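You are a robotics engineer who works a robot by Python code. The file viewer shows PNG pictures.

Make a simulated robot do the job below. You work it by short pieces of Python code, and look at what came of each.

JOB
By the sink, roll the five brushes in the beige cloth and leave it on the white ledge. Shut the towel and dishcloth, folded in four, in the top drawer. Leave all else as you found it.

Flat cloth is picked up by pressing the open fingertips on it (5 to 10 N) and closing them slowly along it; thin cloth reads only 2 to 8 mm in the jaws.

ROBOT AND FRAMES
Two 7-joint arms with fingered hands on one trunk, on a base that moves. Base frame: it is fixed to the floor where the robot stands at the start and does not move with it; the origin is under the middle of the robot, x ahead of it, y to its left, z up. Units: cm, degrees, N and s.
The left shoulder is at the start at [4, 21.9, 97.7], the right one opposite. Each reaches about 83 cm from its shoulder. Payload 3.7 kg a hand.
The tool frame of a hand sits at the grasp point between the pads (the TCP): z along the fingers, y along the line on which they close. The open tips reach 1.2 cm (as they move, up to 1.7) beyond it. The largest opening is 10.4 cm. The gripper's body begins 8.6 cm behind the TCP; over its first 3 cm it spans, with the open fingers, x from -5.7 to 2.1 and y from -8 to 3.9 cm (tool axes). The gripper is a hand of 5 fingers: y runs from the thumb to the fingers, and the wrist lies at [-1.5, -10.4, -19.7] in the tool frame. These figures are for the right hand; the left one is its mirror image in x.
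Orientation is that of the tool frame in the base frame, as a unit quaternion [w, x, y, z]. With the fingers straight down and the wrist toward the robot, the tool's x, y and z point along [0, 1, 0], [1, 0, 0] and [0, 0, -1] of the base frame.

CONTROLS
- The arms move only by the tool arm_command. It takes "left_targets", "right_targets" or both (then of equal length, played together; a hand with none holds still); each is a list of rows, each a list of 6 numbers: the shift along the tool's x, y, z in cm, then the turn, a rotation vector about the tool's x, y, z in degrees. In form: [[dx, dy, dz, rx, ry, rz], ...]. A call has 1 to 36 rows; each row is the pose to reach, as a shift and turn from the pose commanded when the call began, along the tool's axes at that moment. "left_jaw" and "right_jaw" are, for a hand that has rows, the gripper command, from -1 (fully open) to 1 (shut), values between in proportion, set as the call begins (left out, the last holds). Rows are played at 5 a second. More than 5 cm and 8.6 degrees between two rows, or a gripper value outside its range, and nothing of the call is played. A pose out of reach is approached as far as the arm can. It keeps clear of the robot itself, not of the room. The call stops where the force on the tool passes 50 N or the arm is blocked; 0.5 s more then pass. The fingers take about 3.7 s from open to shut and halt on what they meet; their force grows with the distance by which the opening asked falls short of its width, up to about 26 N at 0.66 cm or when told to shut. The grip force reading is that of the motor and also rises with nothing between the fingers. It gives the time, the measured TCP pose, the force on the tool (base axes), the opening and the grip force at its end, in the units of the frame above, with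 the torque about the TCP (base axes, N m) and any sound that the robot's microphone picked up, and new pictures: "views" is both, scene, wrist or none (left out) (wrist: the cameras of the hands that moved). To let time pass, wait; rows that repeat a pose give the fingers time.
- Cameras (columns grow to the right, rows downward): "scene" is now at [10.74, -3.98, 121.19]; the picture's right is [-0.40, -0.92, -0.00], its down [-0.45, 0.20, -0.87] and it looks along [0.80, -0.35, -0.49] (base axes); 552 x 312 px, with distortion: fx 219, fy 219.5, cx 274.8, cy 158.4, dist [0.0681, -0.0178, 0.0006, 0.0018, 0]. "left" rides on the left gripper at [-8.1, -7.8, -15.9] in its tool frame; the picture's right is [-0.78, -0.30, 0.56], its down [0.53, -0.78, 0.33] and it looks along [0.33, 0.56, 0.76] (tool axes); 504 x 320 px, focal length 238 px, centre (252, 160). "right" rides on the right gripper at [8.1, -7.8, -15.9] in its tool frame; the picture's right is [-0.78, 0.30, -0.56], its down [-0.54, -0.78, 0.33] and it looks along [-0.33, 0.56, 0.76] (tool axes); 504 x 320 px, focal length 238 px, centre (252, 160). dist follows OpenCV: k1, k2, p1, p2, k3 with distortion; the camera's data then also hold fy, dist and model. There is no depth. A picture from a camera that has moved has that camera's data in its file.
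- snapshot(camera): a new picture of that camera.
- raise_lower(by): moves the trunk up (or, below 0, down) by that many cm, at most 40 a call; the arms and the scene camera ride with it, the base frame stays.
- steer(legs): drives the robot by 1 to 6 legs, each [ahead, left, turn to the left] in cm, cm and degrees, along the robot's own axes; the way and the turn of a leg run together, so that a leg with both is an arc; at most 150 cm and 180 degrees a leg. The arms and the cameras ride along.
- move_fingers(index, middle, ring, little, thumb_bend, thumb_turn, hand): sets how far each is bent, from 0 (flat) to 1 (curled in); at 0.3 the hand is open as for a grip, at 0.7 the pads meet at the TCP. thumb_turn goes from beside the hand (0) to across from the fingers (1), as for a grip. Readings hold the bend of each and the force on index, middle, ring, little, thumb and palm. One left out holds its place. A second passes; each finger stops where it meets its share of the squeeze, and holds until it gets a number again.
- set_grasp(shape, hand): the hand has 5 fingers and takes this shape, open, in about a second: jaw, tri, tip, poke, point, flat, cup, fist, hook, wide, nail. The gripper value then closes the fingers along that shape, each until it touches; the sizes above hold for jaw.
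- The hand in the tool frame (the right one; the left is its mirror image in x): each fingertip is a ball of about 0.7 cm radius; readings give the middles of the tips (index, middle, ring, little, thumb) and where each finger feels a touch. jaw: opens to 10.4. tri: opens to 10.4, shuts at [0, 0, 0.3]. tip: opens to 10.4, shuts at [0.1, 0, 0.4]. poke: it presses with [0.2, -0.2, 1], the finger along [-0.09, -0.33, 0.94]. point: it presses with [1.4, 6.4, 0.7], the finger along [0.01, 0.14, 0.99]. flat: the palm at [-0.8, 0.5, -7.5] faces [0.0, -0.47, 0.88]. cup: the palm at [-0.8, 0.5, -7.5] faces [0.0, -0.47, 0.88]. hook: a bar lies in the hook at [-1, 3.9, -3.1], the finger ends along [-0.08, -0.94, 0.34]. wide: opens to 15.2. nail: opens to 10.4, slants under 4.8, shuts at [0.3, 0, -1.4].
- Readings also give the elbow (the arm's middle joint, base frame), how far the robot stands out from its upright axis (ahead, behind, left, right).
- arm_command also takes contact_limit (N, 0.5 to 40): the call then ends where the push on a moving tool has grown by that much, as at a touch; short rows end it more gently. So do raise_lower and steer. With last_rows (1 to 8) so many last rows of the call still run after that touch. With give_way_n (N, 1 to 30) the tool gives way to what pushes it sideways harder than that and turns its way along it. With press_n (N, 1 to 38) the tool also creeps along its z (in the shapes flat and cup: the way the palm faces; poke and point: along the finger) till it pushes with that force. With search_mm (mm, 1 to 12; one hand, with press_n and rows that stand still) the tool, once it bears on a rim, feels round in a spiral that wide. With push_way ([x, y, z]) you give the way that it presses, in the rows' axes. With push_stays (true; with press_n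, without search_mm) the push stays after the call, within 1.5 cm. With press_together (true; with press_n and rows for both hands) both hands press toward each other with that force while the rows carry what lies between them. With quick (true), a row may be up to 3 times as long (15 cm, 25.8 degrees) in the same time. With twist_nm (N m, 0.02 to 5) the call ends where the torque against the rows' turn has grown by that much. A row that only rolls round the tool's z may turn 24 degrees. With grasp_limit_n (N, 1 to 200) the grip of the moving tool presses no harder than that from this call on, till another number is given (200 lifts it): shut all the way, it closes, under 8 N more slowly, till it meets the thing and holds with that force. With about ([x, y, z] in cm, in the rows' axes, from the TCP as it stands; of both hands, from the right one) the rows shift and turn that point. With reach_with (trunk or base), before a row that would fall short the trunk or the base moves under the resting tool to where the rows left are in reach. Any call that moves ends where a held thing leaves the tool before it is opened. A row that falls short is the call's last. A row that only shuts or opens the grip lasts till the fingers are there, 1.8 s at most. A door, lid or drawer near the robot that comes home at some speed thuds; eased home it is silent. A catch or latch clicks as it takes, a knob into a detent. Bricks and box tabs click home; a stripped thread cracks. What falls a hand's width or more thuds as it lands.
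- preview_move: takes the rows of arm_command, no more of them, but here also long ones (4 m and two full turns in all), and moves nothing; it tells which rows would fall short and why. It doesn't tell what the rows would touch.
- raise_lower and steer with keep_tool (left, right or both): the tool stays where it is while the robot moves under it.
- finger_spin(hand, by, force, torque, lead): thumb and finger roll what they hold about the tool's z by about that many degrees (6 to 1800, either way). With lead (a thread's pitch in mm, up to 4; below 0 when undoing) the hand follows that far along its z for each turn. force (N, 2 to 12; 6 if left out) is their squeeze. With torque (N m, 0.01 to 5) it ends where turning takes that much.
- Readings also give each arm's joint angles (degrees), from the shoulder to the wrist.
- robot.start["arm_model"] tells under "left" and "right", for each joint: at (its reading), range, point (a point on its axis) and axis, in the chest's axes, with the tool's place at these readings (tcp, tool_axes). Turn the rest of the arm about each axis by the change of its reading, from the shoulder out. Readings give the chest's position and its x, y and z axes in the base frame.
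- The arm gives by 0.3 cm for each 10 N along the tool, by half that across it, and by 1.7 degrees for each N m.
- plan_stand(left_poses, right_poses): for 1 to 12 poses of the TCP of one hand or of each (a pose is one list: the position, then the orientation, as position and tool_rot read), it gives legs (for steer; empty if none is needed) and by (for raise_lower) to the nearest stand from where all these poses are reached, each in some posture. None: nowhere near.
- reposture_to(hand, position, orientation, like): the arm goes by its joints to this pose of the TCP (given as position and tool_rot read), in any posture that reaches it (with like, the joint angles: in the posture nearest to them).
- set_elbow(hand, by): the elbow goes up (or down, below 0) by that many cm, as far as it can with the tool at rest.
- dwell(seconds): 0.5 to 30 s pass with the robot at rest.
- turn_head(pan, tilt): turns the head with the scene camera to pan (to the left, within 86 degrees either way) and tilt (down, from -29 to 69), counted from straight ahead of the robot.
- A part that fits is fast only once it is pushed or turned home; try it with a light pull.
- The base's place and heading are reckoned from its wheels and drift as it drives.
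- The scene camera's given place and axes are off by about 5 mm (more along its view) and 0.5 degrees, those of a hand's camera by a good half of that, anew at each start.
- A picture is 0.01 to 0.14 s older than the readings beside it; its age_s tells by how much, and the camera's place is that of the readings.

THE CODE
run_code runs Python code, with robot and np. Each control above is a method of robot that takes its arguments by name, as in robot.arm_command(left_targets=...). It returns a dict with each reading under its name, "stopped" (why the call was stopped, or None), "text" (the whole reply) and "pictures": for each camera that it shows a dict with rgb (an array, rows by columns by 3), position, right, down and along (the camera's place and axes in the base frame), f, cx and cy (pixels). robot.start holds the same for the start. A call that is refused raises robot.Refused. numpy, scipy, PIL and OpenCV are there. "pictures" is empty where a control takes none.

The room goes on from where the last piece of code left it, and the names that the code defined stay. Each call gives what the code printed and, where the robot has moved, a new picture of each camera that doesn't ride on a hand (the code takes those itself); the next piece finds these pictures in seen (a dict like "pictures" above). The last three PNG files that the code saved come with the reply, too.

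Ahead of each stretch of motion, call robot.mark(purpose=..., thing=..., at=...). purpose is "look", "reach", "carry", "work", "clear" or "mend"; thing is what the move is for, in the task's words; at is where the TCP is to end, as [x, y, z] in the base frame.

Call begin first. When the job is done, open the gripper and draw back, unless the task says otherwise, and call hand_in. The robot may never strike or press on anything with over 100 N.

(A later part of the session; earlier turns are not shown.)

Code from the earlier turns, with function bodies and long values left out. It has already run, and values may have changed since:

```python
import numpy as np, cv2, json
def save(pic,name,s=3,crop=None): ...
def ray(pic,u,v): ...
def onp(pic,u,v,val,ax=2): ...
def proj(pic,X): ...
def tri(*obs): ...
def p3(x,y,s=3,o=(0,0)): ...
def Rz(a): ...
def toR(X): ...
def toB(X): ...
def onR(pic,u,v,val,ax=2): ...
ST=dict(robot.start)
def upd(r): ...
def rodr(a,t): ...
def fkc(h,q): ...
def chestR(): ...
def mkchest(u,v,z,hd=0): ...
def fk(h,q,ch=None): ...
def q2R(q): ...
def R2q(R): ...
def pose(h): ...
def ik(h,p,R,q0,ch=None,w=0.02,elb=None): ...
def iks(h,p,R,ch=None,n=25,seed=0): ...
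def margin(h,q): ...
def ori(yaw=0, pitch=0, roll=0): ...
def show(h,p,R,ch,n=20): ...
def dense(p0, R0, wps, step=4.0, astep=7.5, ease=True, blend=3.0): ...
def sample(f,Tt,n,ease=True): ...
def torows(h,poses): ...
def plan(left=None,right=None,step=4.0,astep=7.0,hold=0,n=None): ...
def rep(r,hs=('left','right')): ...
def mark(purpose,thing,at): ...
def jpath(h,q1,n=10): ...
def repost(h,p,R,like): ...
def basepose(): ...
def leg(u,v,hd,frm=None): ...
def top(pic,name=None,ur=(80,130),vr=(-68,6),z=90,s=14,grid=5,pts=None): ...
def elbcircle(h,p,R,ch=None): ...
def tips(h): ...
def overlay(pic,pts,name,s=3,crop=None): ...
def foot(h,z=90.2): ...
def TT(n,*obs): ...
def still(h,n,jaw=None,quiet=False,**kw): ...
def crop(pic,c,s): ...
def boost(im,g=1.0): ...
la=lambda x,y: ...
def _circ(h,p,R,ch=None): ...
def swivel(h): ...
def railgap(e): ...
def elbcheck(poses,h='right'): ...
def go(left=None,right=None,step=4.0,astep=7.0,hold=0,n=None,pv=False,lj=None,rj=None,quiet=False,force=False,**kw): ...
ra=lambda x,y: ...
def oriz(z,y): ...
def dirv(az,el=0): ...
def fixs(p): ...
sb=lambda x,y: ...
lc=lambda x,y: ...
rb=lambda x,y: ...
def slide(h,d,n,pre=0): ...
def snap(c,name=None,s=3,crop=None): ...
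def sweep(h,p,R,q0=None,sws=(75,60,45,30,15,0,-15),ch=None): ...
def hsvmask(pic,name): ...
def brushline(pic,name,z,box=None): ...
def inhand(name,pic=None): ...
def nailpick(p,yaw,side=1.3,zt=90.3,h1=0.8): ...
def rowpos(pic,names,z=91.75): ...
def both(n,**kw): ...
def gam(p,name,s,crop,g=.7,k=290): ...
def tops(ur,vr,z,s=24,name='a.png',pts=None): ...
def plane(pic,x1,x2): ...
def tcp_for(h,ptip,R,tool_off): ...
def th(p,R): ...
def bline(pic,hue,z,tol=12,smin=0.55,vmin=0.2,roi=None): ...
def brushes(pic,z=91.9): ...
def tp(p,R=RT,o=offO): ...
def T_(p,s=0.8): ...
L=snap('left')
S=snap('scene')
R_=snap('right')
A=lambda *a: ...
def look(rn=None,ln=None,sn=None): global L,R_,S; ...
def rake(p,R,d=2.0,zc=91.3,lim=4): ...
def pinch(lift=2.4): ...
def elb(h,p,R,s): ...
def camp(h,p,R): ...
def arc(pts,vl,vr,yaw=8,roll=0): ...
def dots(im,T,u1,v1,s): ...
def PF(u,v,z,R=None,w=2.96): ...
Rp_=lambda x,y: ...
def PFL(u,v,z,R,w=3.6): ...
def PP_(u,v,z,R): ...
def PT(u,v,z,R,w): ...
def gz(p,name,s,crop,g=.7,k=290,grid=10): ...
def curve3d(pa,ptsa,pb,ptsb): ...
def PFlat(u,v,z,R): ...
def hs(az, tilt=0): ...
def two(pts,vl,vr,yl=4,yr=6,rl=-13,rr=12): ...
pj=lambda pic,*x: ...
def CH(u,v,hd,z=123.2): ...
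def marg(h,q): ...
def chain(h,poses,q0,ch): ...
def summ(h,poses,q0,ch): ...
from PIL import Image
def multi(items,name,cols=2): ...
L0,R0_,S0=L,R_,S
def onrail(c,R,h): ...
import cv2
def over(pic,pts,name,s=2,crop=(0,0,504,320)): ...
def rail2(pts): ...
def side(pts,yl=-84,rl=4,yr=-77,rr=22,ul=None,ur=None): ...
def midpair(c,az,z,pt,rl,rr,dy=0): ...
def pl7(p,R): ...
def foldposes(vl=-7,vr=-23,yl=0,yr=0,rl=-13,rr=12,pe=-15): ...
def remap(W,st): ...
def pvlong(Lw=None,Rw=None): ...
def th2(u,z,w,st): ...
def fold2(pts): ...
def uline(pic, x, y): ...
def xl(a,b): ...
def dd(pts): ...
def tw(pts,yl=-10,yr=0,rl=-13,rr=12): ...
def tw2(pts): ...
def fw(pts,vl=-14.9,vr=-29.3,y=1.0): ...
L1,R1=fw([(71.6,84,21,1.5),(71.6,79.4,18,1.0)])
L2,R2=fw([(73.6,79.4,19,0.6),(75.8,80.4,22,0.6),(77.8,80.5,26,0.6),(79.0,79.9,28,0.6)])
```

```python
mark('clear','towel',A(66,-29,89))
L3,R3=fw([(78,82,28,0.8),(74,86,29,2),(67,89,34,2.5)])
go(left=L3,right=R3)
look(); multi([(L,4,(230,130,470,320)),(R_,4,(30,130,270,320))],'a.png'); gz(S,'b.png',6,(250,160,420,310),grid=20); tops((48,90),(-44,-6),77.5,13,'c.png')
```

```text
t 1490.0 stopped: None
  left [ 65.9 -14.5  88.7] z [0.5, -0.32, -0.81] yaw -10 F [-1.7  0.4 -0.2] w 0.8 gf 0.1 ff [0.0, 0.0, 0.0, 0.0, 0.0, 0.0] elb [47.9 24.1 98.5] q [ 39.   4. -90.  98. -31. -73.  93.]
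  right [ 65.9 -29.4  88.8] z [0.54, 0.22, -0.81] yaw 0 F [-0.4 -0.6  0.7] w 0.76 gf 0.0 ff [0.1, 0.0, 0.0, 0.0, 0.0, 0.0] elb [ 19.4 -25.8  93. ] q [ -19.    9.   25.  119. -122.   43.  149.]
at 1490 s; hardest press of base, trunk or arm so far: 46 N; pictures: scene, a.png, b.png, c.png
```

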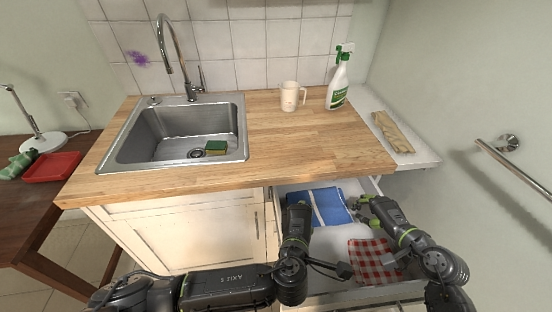

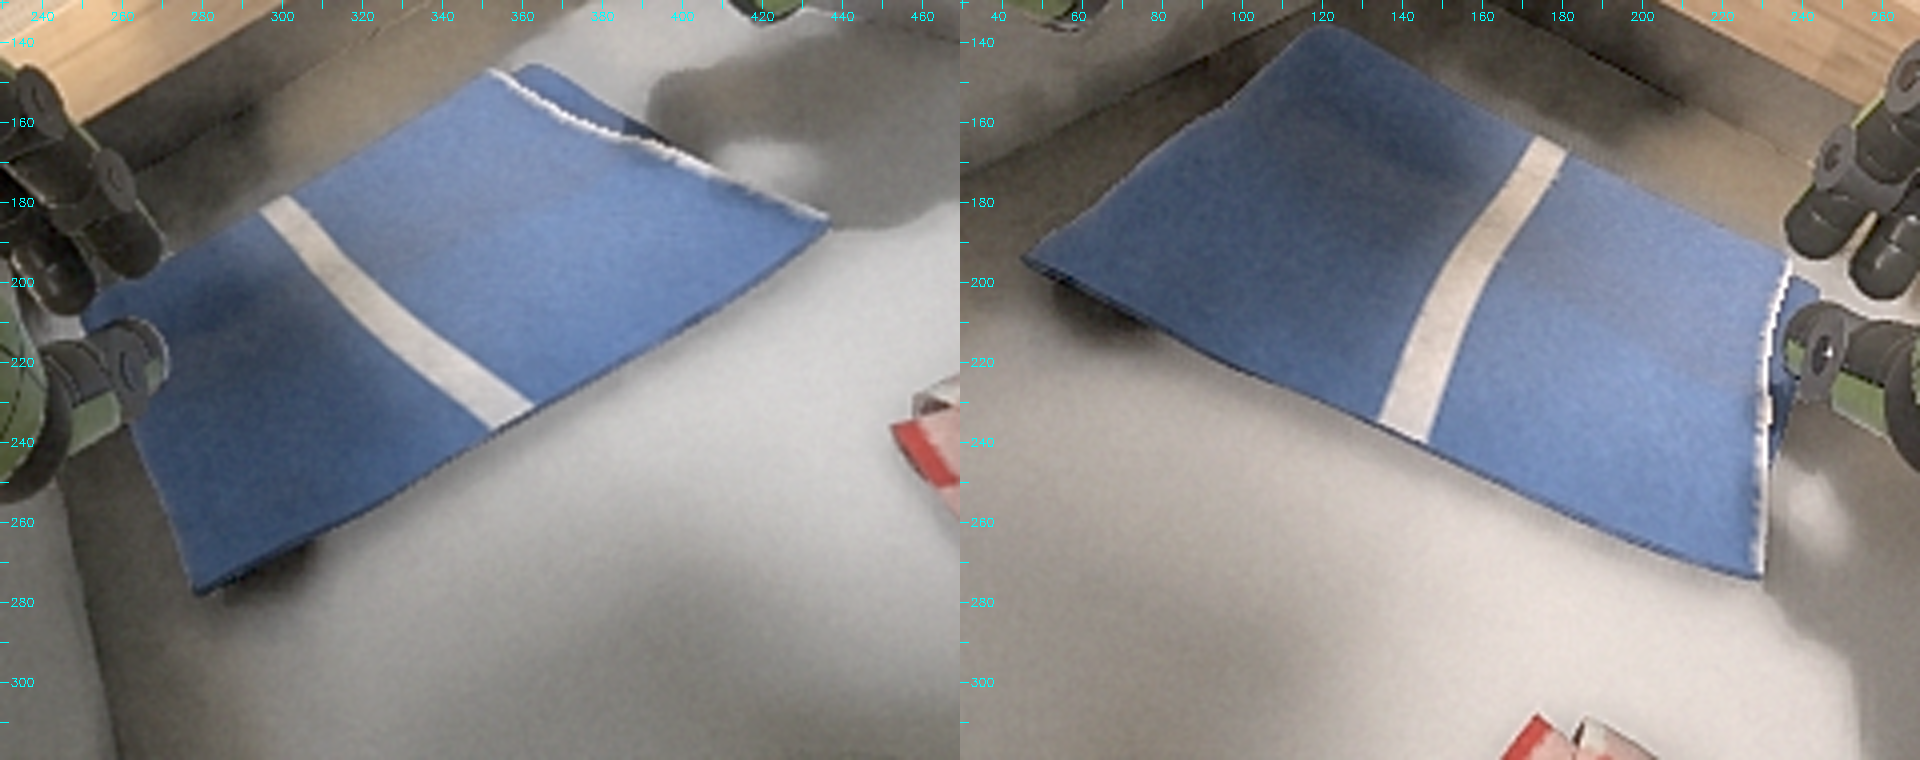

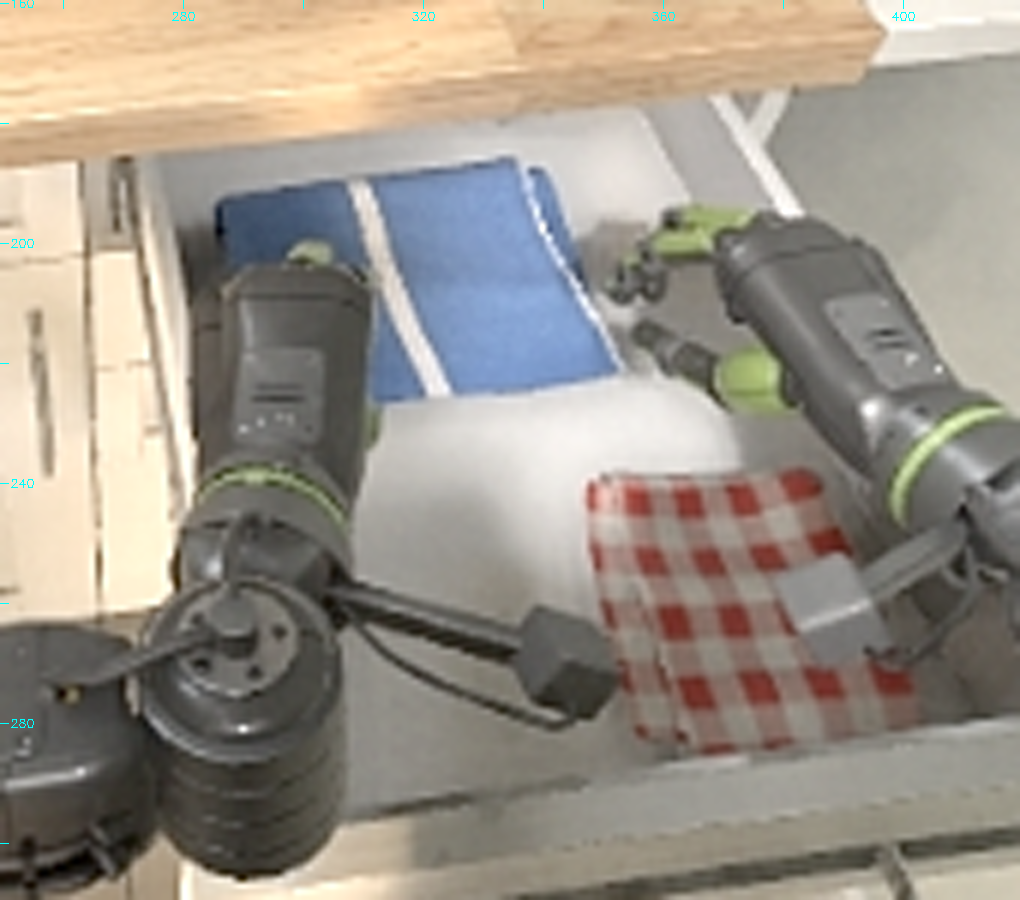

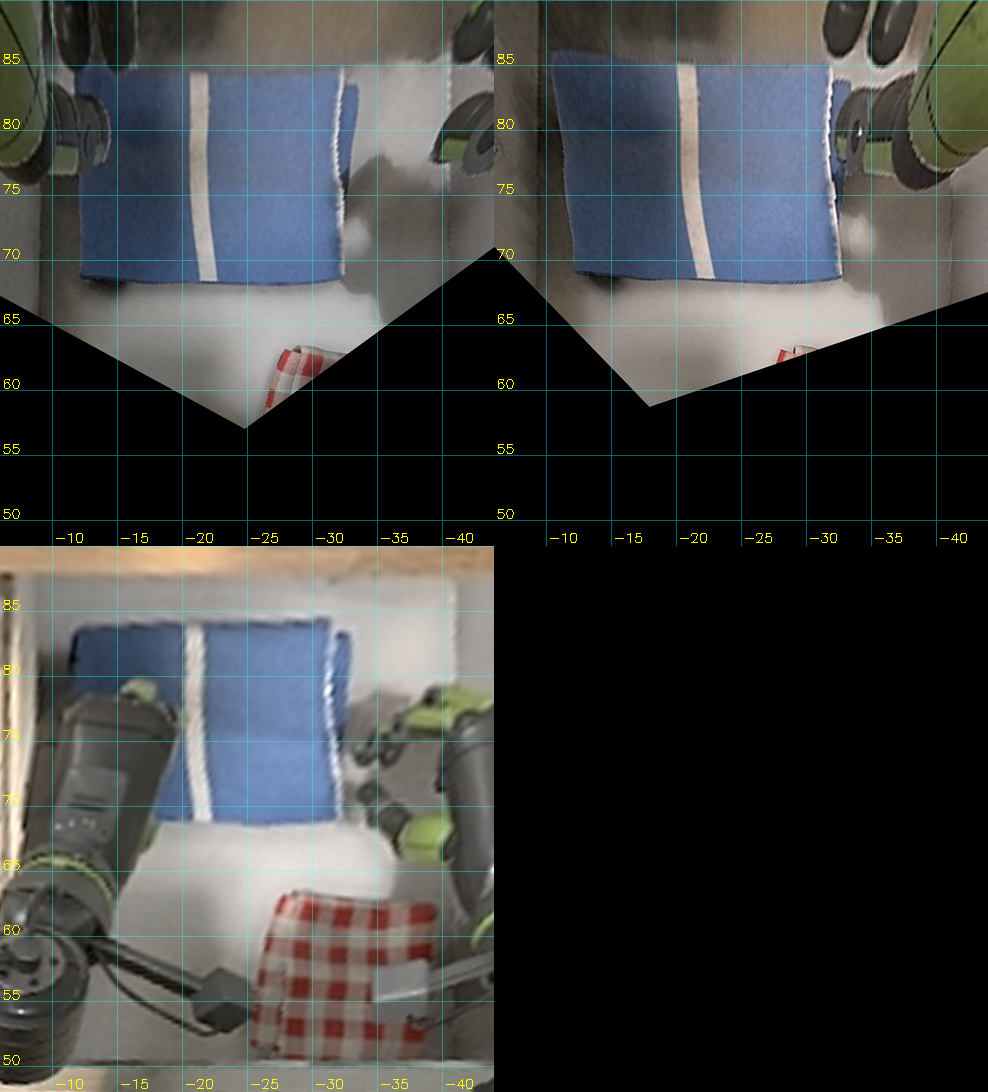

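```python
def stripe_pts(pic,z=77.5,us=np.arange(69,84.6,1.0)):
    out=[]
    for u in us:
        vs=np.arange(-25,-18,0.05); P=np.array([toB(A(u,v,z)) for v in vs]); px=proj(pic,P)
        im=pic['rgb'].astype('f4'); val=cv2.remap(im,px[:,0][None].astype('f4'),px[:,1][None].astype('f4'),cv2.INTER_LINEAR)[0]
        s=val[:,0]/(val[:,2]+1); s=np.clip(s-(s.min()+s.max())/2,0,None)
        out.append(tuple((px*s[:,None]).sum(0)/s.sum()))
    return out
sl=stripe_pts(L); sr=stripe_pts(R_,us=np.arange(68.6,85,0.25))
res=curve3d(L,sl,R_,sr); print(np.round(res,1) if res is not None else '')
TT('left corner',(L,278,277.5),(R_,45,194.5)); TT('right corner',(L,437,185),(R_,230,274),(S,353,222))
gz(R_,'a.png',10,(200,180,260,290),g=0.6,k=310); gz(L,'b.png',8,(330,130,450,200),g=0.6,k=310)
```

```text
(np.float64(354.36290648872387), np.float64(231.22539991219227)) [141. 235.] [ 69.5 -22.1  76.9] 0.01
(np.float64(348.3600070070531), np.float64(226.5532572866251)) [143. 228.] [ 70.4 -21.9  77.1] 0.0
(np.float64(342.61413976412774), np.float64(222.27299783748484)) [146. 222.] [ 71.2 -21.8  77.3] 0.0
(np.float64(337.17578129509457), np.float64(218.30264996296796)) [148. 215.] [ 72.1 -21.5  77.4] 0.01
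(np.float64(332.15429412813575), np.float64(214.53219397498557)) [150. 210.] [ 73.  -21.4  77.5] 0.0
(np.float64(327.7486804848531), np.float64(210.8044473050905)) [152. 204.] [ 73.8 -21.3  77.7] 0.01
(np.float64(323.57387577205134), np.float64(207.310363895401)) [155. 199.] [ 74.6 -21.2  77.8] 0.0
(np.float64(319.905241390924), np.float64(203.85674739298034)) [157. 195.] [ 75.4 -21.1  78. ] 0.0
(np.float64(316.5798867111883), np.float64(200.5113803572184)) [160. 191.] [ 76.3 -21.1  78. ] 0.01
(np.float64(313.41955301566077), np.float64(197.35407890707774)) [163. 187.] [ 77.3 -21.1  78. ] 0.0
(np.float64(310.41961852979955), np.float64(194.36508489657473)) [165. 184.] [ 78.4 -21.1  77.9] 0.01
(np.float64(308.08473761391707), np.float64(191.22814447633235)) [168. 180.] [ 79.1 -21.1  78.1] 0.0
(np.float64(305.6351302369108), np.float64(188.38296879540877)) [170. 177.] [ 79.9 -21.1  78.2] 0.0
(np.float64(303.2050498769125), np.float64(185.73434207523027)) [172. 174.] [ 80.7 -21.1  78.3] 0.01
(np.float64(300.84425097711505), np.float64(183.23827878086823)) [174. 171.] [ 81.6 -21.1  78.4] 0.0
(np.float64(298.705547269884), np.float64(180.79171536953456)) [176. 168.] [ 82.2 -21.   78.6] 0.0

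left corner [ 69.2 -12.1  77.2] [0.07, 0.07]
right corner [ 69.2 -32.7  76.8] [0.12, 0.3, 0.41]
at 1490 s; hardest press of base, trunk or arm so far: 46 N; pictures: a.png, b.png
```

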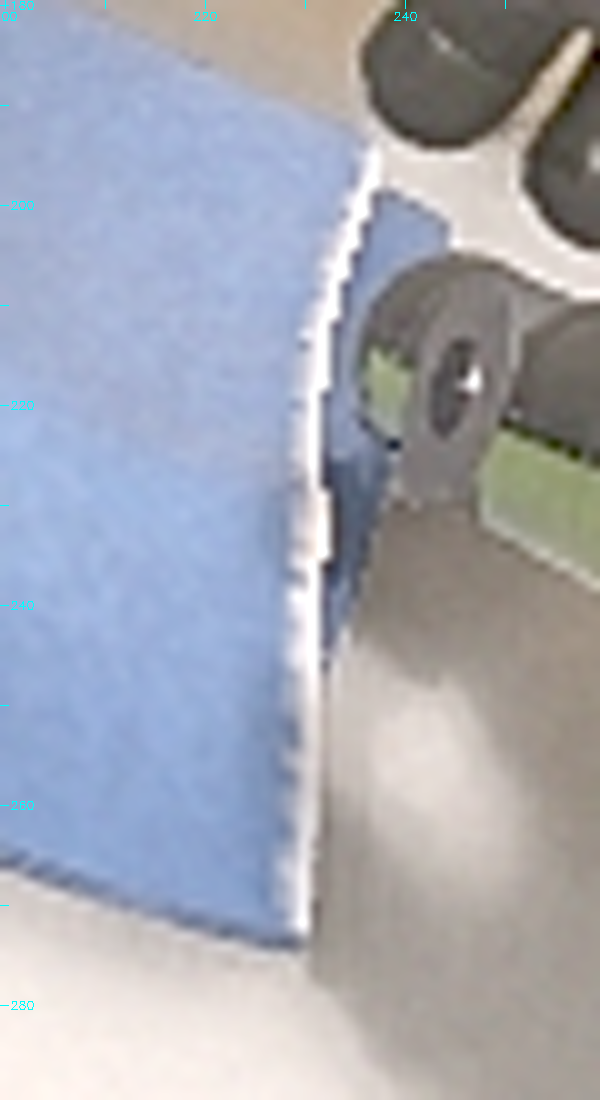

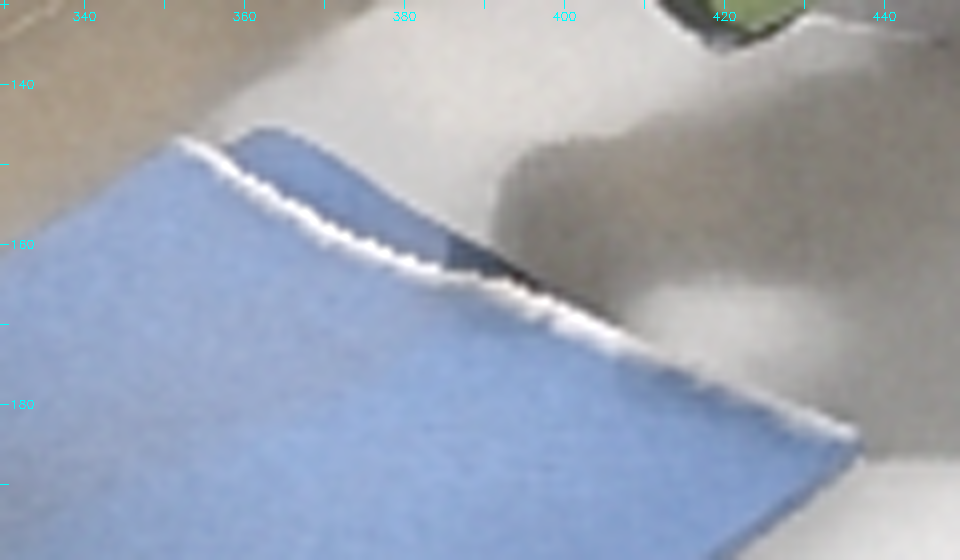

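```python
import time, inspect
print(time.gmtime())
look()
print(pose('left'), pose('right'))
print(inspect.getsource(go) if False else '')
multi([(S,2,None)],'a.png')
multi([(L,2,None)],'b.png')
multi([(R_,2,None)],'c.png')
print(ST.keys())
```

```text
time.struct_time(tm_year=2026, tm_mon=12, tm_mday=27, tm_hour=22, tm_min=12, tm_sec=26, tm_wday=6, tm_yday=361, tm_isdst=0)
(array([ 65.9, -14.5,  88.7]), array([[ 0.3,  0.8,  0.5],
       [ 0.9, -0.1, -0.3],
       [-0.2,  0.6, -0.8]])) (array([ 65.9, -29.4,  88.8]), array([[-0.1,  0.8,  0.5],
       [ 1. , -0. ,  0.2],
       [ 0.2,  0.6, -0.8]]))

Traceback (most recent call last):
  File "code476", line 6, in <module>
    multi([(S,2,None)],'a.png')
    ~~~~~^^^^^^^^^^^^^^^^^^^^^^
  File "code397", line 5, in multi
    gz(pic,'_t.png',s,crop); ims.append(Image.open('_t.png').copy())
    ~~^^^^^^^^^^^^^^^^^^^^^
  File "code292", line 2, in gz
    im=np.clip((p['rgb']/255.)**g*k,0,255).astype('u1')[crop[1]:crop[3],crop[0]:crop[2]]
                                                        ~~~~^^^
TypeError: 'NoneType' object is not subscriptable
at 1490 s; hardest press of base, trunk or arm so far: 46 N; pictures: none, as the robot has not moved
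```

```python
multi([(S,2,(0,0,552,312))],'a.png')
multi([(L,2,(0,0,504,320))],'b.png')
multi([(R_,2,(0,0,504,320))],'c.png')
print(ST.keys())
import inspect
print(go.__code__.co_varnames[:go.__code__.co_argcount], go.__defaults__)
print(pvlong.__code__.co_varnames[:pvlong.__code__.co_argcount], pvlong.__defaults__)
print(ori(0,62)); print(ori(0,90)); print(ori(0,0))
print(tips('right'))
```

```text
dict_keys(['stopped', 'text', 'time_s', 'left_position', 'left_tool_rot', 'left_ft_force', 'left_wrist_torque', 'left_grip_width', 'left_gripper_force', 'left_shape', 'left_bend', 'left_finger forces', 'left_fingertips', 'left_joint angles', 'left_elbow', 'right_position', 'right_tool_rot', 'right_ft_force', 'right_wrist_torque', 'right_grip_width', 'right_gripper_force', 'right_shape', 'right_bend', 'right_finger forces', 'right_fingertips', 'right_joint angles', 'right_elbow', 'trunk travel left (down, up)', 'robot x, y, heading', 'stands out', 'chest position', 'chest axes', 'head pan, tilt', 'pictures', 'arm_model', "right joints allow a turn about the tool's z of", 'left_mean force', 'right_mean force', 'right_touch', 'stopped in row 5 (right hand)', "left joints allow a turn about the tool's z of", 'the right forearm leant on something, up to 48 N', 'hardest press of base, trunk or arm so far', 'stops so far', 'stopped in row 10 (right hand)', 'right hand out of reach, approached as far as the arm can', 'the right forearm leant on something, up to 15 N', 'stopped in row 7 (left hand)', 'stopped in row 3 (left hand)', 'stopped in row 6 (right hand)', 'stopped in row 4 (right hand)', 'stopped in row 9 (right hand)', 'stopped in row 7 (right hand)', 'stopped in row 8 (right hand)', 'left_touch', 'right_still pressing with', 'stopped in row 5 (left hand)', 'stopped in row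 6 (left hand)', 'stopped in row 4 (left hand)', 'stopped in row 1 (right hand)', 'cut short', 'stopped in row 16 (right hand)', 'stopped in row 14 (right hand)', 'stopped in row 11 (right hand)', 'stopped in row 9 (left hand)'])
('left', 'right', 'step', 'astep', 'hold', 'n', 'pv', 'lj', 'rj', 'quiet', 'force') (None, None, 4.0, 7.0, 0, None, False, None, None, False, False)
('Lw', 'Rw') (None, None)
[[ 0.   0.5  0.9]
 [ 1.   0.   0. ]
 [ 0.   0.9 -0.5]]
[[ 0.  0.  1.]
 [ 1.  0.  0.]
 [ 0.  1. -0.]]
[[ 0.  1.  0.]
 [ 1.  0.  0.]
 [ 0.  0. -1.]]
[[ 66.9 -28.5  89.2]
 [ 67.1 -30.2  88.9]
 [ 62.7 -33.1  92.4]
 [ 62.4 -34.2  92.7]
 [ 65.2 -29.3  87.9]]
at 1490 s; hardest press of base, trunk or arm so far: 46 N; pictures: none, as the robot has not moved
```

```python
import os
print(os.getcwd(), [(f,os.path.getmtime(f)) for f in os.listdir('.') if f.endswith('.png')])
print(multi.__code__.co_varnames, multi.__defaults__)
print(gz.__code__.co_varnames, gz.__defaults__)
gz(S,'a.png',2,(0,0,552,312))
gz(L,'b.png',2,(0,0,504,320))
gz(R_,'c.png',2,(0,0,504,320))
```

```text
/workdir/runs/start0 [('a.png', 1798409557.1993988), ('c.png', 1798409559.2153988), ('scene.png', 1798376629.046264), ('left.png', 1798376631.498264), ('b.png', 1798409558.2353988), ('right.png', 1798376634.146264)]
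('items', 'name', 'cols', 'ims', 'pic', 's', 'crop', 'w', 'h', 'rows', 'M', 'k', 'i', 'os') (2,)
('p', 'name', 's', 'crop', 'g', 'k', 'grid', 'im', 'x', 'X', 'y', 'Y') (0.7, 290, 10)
at 1490 s; hardest press of base, trunk or arm so far: 46 N; pictures: a.png, b.png, c.png
```

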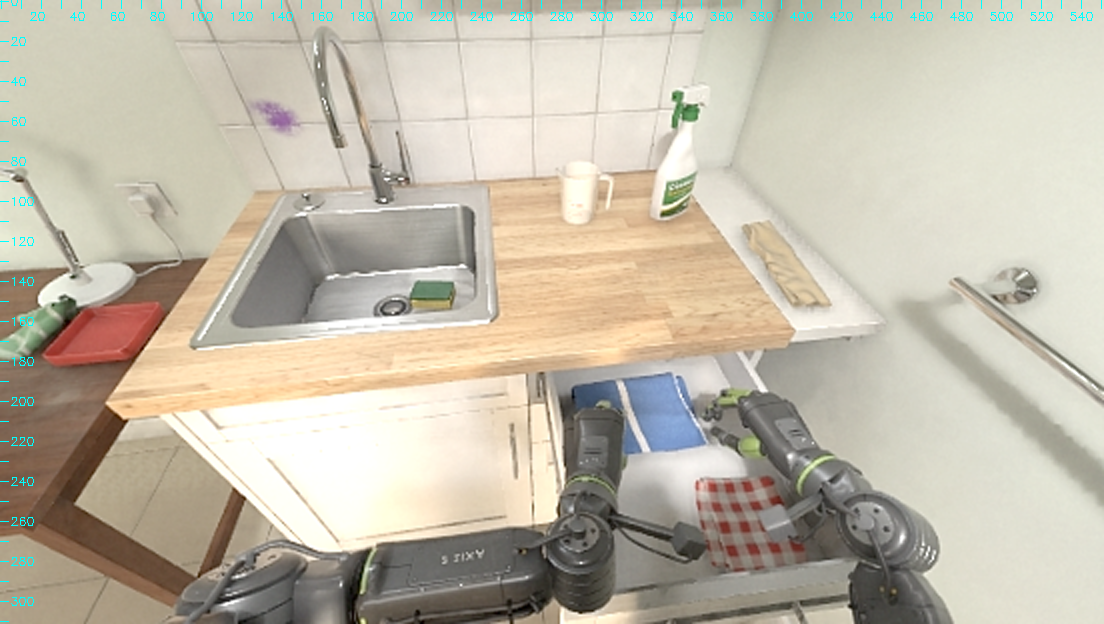

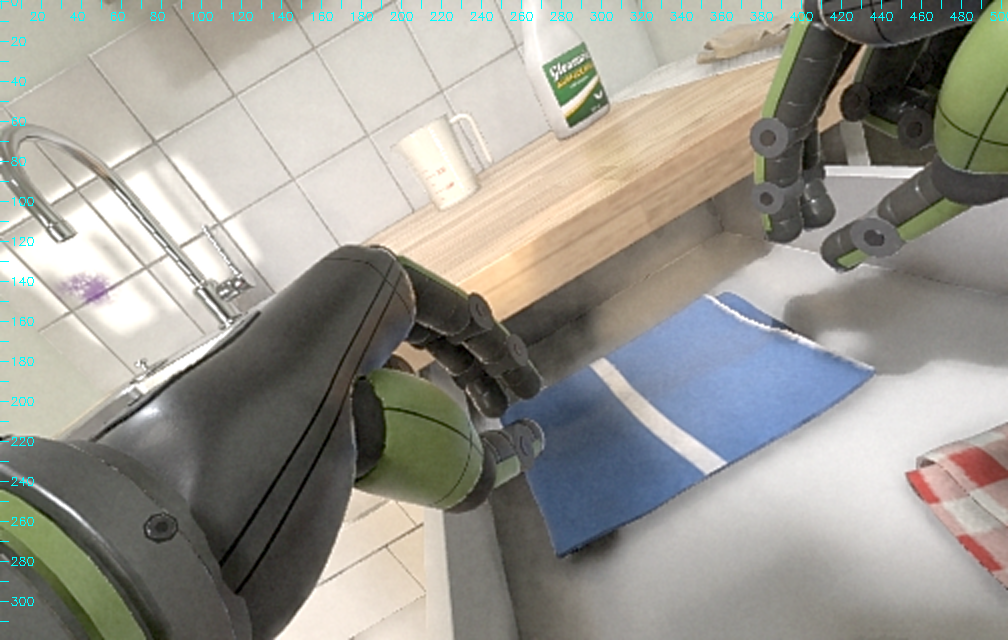

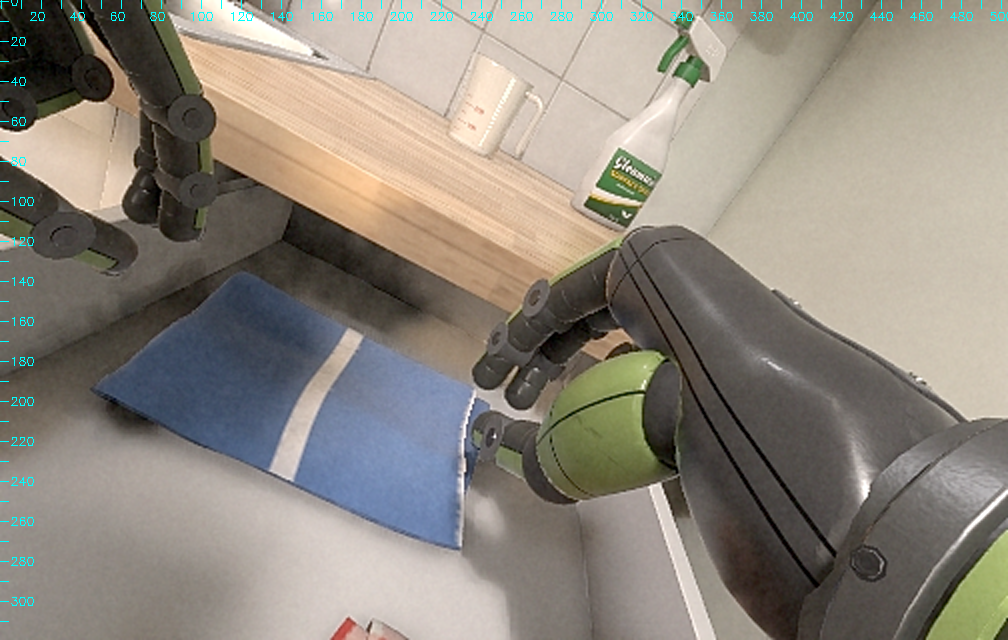

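```python
gz(R_,'a.png',8,(195,180,285,290))
gz(L,'b.png',4,(240,130,450,290))
gz(S,'c.png',8,(275,175,385,240))
for p in [(230,274),(234,243),(244,202),(238,196),(47,195),(122,136)]:
    print(p, onR(R_,p[0],p[1],76.8))
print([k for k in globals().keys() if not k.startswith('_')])
```

```text
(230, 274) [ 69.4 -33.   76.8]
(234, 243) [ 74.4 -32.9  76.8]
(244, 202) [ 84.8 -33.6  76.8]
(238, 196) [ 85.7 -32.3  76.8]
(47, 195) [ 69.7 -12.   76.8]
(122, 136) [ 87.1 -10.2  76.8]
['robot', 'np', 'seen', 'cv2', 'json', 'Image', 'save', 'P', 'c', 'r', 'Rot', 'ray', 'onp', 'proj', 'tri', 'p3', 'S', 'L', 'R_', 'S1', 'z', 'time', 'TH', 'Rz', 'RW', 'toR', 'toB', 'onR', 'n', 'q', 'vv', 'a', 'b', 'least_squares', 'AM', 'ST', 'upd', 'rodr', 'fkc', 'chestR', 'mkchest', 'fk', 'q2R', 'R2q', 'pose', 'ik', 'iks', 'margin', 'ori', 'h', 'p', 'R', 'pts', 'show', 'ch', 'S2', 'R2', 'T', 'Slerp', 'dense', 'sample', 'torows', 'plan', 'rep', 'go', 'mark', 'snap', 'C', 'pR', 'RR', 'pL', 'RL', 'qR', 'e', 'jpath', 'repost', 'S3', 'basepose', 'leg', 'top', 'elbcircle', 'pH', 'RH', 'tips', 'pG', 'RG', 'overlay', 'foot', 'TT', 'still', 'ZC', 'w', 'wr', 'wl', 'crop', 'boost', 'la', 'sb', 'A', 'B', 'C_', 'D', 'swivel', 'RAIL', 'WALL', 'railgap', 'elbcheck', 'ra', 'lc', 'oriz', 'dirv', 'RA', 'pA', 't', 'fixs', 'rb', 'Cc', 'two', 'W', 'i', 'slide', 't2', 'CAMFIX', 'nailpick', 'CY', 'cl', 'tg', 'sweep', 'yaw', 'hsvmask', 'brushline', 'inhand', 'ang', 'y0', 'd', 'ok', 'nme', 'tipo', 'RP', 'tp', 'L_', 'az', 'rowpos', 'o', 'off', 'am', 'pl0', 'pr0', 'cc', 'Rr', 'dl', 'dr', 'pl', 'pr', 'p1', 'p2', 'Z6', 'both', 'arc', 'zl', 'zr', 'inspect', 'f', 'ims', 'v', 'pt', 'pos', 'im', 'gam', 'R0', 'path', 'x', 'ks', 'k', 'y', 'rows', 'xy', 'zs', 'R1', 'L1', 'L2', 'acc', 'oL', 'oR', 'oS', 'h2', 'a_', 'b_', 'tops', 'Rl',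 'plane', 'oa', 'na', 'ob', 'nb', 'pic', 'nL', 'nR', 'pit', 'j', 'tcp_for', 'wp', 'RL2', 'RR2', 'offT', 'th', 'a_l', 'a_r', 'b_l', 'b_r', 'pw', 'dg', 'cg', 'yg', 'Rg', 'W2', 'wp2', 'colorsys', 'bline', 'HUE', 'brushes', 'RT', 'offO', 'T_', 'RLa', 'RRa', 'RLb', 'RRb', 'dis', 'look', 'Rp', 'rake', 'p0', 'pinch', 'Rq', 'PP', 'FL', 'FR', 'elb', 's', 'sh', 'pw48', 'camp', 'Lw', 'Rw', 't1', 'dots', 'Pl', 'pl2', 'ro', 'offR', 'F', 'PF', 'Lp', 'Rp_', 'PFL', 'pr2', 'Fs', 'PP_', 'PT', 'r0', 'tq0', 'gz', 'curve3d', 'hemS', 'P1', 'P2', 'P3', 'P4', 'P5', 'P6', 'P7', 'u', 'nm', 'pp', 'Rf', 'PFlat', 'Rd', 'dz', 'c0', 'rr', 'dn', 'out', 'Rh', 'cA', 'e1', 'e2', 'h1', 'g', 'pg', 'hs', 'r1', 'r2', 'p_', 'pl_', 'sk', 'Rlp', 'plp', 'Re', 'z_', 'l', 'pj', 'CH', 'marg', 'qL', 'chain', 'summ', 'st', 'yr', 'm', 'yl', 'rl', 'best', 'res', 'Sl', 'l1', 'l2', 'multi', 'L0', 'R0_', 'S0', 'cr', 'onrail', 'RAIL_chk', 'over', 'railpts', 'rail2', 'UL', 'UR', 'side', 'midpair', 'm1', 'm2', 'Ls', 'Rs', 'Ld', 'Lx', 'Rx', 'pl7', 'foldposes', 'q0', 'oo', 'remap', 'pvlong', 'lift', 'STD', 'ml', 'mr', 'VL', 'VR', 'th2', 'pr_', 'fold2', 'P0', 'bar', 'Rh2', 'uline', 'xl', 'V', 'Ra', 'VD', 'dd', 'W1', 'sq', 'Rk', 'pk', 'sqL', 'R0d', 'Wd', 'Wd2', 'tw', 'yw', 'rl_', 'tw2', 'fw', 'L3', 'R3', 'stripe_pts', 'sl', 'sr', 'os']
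at 1490 s; hardest press of base, trunk or arm so far: 46 N; pictures: a.png, b.png, c.png
```

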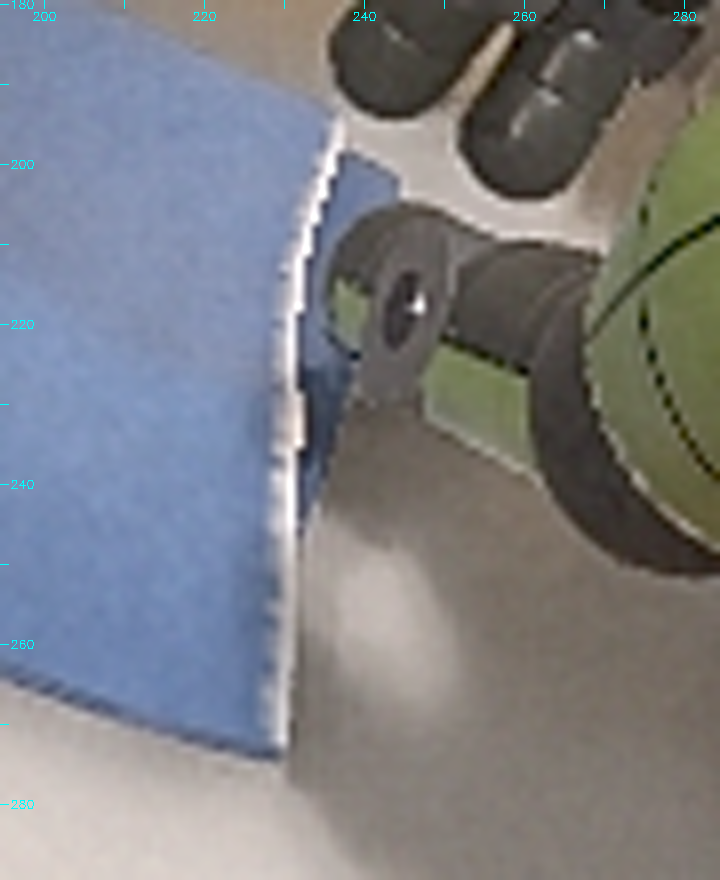

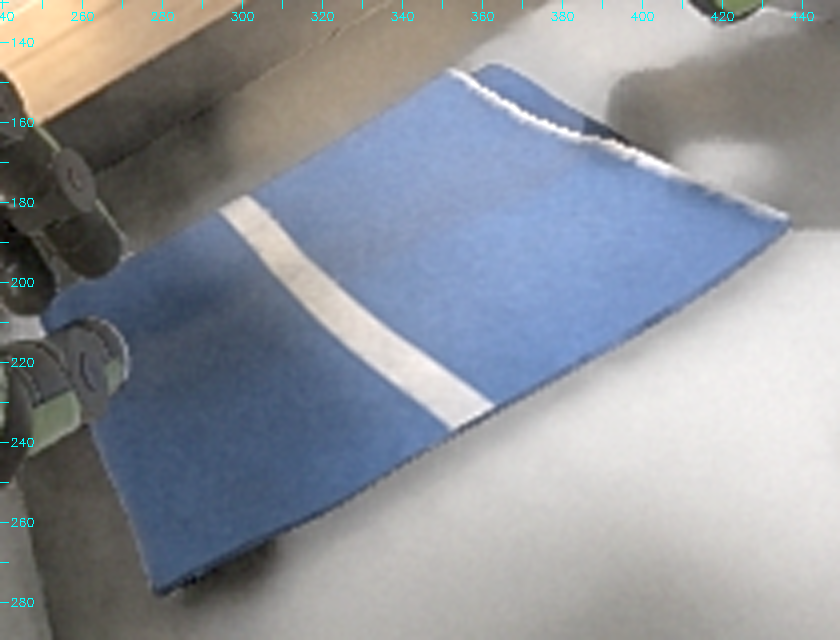

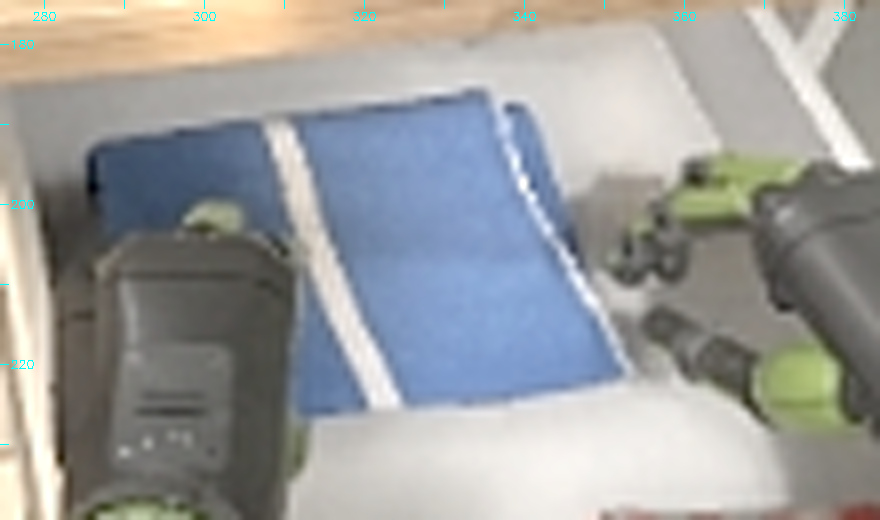

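```python
names=[k for k,v in globals().items() if isinstance(v,dict) and 'rgb' in v and not k.startswith('_')]
print(names)
from PIL import ImageDraw
ims=[]
for k in names:
    im=Image.fromarray(np.asarray(globals()[k]['rgb']).astype('u1')).resize((378,240)); ImageDraw.Draw(im).text((5,5),k,fill=(255,0,0)); ims.append(im)
for j,nm_ in enumerate(['a.png','b.png']):
    sub=ims[j*16:(j+1)*16]
    if not sub: continue
    M=Image.new('RGB',(378*4,240*((len(sub)+3)//4)))
    for i_,im in enumerate(sub): M.paste(im,(378*(i_%4),240*(i_//4)))
    M.save(nm_)
for k in ['VL','VR','STD','V','VD','P0','hemS','P1','P2','P3','P4','P5','P6','P7','sl','sr']:
    print(k, globals()[k] if not isinstance(globals()[k],dict) else 'dict')
```

```text
['S', 'L', 'R_', 'S1', 'S2', 'S3', 'pic', 'Sl', 'L0', 'R0_', 'S0']
VL -15.1
VR -30.0
STD (40, 2, -11)
V -40.6
VD -32
P0 [ 80.9 -25.   79.2]
hemS [(190, 165.5), (200, 163.5), (207, 163.5), (213, 160.7), (221, 160.3), (228, 162.3), (235, 163), (241, 163.5), (246, 162.5), (251, 161.5)]
P1 [ 98.9 -16.9  97.9]
P2 [ 98.5 -16.3  95.1]
P3 [ 96.  -16.3  95.1]
P4 [ 95.9 -17.5  95.4]
P5 [ 96.1 -19.7  96.2]
P6 [ 96.5 -20.9  96.1]
P7 [ 97.  -20.9  95.8]
sl [(np.float64(354.36290648872387), np.float64(231.22539991219227)), (np.float64(348.3600070070531), np.float64(226.5532572866251)), (np.float64(342.61413976412774), np.float64(222.27299783748484)), (np.float64(337.17578129509457), np.float64(218.30264996296796)), (np.float64(332.15429412813575), np.float64(214.53219397498557)), (np.float64(327.7486804848531), np.float64(210.8044473050905)), (np.float64(323.57387577205134), np.float64(207.310363895401)), (np.float64(319.905241390924), np.float64(203.85674739298034)), (np.float64(316.5798867111883), np.float64(200.5113803572184)), (np.float64(313.41955301566077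), np.float64(197.35407890707774)), (np.float64(310.41961852979955), np.float64(194.36508489657473)), (np.float64(308.08473761391707), np.float64(191.22814447633235)), (np.float64(305.6351302369108), np.float64(188.38296879540877)), (np.float64(303.2050498769125), np.float64(185.73434207523027)), (np.float64(300.84425097711505), np.float64(183.23827878086823)), (np.float64(298.705547269884), np.float64(180.79171536953456))]
sr [(np.float64(139.4949221281947), np.float64(237.8325304064133)), (np.float64(140.405621457821), np.float64(236.0824964356377)), (np.float64(141.04356679126047), np.float64(234.25669598545227)), (np.float64(141.66462647852424), np.float64(232.46035666629052)), (np.float64(142.4243133154824), np.float64(230.75804504417303)), (np.float64(143.10568138849234), np.float64(229.05775281245766)), (np.float64(143.6734430246972), np.float64(227.34339099553117)), (np.float64(144.18262461909111), np.float64(225.63706312683567)), (np.float64(144.8305905421573), np.float64(224.02192424804144)), (np.float64(145.44212710934553), np.float64(222.4227979219466)), (np.float64(145.91962568872387), np.float64(220.7969358487874)), (np.float64(146.4407223300471), np.float64(219.21955701645228)), (np.float64(146.97938644508898), np.float64(217.67887220154967)), (np.float64(147.55275642071175), np.float64(216.18168735848354)), (np.float64(148.12521001330865), np.float64(214.7120469450971)), (np.float64(148.71444614622874), np.float64(213.27699305080455)), (np.float64(149.33405434292072), np.float64(211.8819044922284)), (np.float64(149.95015449201705), np.float64(210.51148482281081)), (np.float64(150.4798981474653), np.float64(209.12880621050383)), (np.float64(150.98379247398753), np.float64(207.75962035242478)), (np.float64(151.50776829812605), np.float64(206.42352186413456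)), (np.float64(152.1158539891863), np.float64(205.14833830799537)), (np.float64(152.6829918954078), np.float64(203.8784680393704)), (np.float64(153.22921310893184), np.float64(202.622172031133)), (np.float64(153.7967836397515), np.float64(201.39767445730732)), (np.float64(154.36599441517788), np.float64(200.19580229803836)), (np.float64(155.03716444218063), np.float64(199.0609096374396)), (np.float64(155.63584424134586), np.float64(197.91476318842052)), (np.float64(156.17937637697938), np.float64(196.764501907421)), (np.float64(156.76119482524493), np.float64(195.6515279141871)), (np.float64(157.48036939874103), np.float64(194.62017300301073)), (np.float64(158.13258057679624), np.float64(193.57820685997427)), (np.float64(158.83138982486773), np.float64(192.5764046362813)), (np.float64(159.52857591824977), np.float64(191.5926575431036)), (np.float64(160.22734588687672), np.float64(190.62804203742402)), (np.float64(160.88517569713642), np.float64(189.66285824718543)), (np.float64(161.56776355757643), np.float64(188.72659863859064)), (np.float64(162.2308251505277), np.float64(187.7987464834142)), (np.float64(162.85714515864046), np.float64(186.87104292057057)), (np.float64(163.65516030193814), np.float64(186.03862575522908)), (np.float64(164.32695980771723), np.float64(185.16479334569354)), (np.float64(165.01382558105135), np.float64(184.31391646917635)), (np.float64(165.65007881153753), np.float64(183.455466686959)), (np.float64(166.2778751551614), np.float64(182.60848243058132)), (np.float64(166.87057580397897), np.float64(181.76033957280075)), (np.float64(167.46464932988374), np.float64(180.92758361526583)), (np.float64(168.0330916856977), np.float64(180.09740543973973)), (np.float64(168.65654515468634), np.float64(179.30694831588602)), (np.float64(169.26671496373672),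 np.float64(178.52430841221914)), (np.float64(169.78514441805382), np.float64(177.71262749143403)), (np.float64(170.38774350487662), np.float64(176.95359625004454)), (np.float64(170.92437850273666), np.float64(176.1769363291757)), (np.float64(171.4173723124974), np.float64(175.39273561381282)), (np.float64(171.98107284039668), np.float64(174.65431427629917)), (np.float64(172.51800819950935), np.float64(173.9158060320106)), (np.float64(173.01279421435393), np.float64(173.16970046190386)), (np.float64(173.45882040743024), np.float64(172.41258699179315)), (np.float64(173.93812106521992), np.float64(171.68287191590787)), (np.float64(174.42919975128817), np.float64(170.97025182185294)), (np.float64(174.79443591660595), np.float64(170.20945114379884)), (np.float64(175.16191233870472), np.float64(169.46071642670532)), (np.float64(175.58184789029235), np.float64(168.74769138922073)), (np.float64(176.00808879696353), np.float64(168.04835518867682)), (np.float64(176.39473403238298), np.float64(167.3407297213732)), (np.float64(176.73310587941026), np.float64(166.62042108631658)), (np.float64(177.12137236843262), np.float64(165.9339921400592))]
at 1490 s; hardest press of base, trunk or arm so far: 46 N; pictures: a.png
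```

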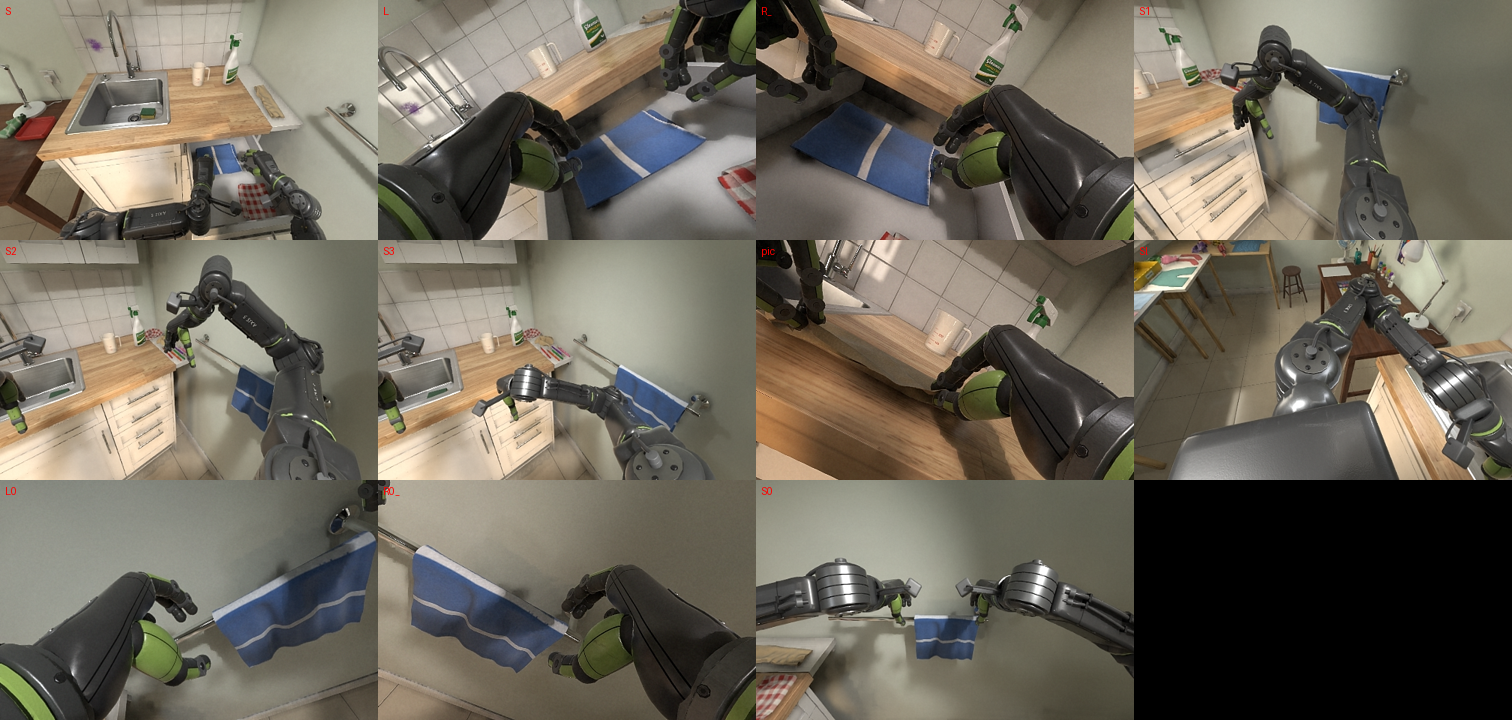

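```python
gz(S0,'a.png',6,(210,135,350,245))
gz(L0,'b.png',4,(265,40,504,260))
gz(R0_,'c.png',4,(30,70,270,265))
print(onR(L0,283,177,-58.3,ax=1), onR(L0,496,70,-58.3,ax=1))
print(onR(R0_,52,88,-58.3,ax=1), onR(R0_,250,195,-58.3,ax=1))
print(onR(S0,232,176,-58.3,ax=1), onR(S0,322,178,-58.3,ax=1))
```

```text
[ 39.4 -58.3 108.9] [ 14.8 -58.3 108.4]
[ 40.9 -58.3 107.9] [ 15.4 -58.3 108.6]
[ 39.7 -58.3 108.6] [ 16.  -58.3 108.4]
at 1490 s; hardest press of base, trunk or arm so far: 46 N; pictures: a.png, b.png, c.png
```

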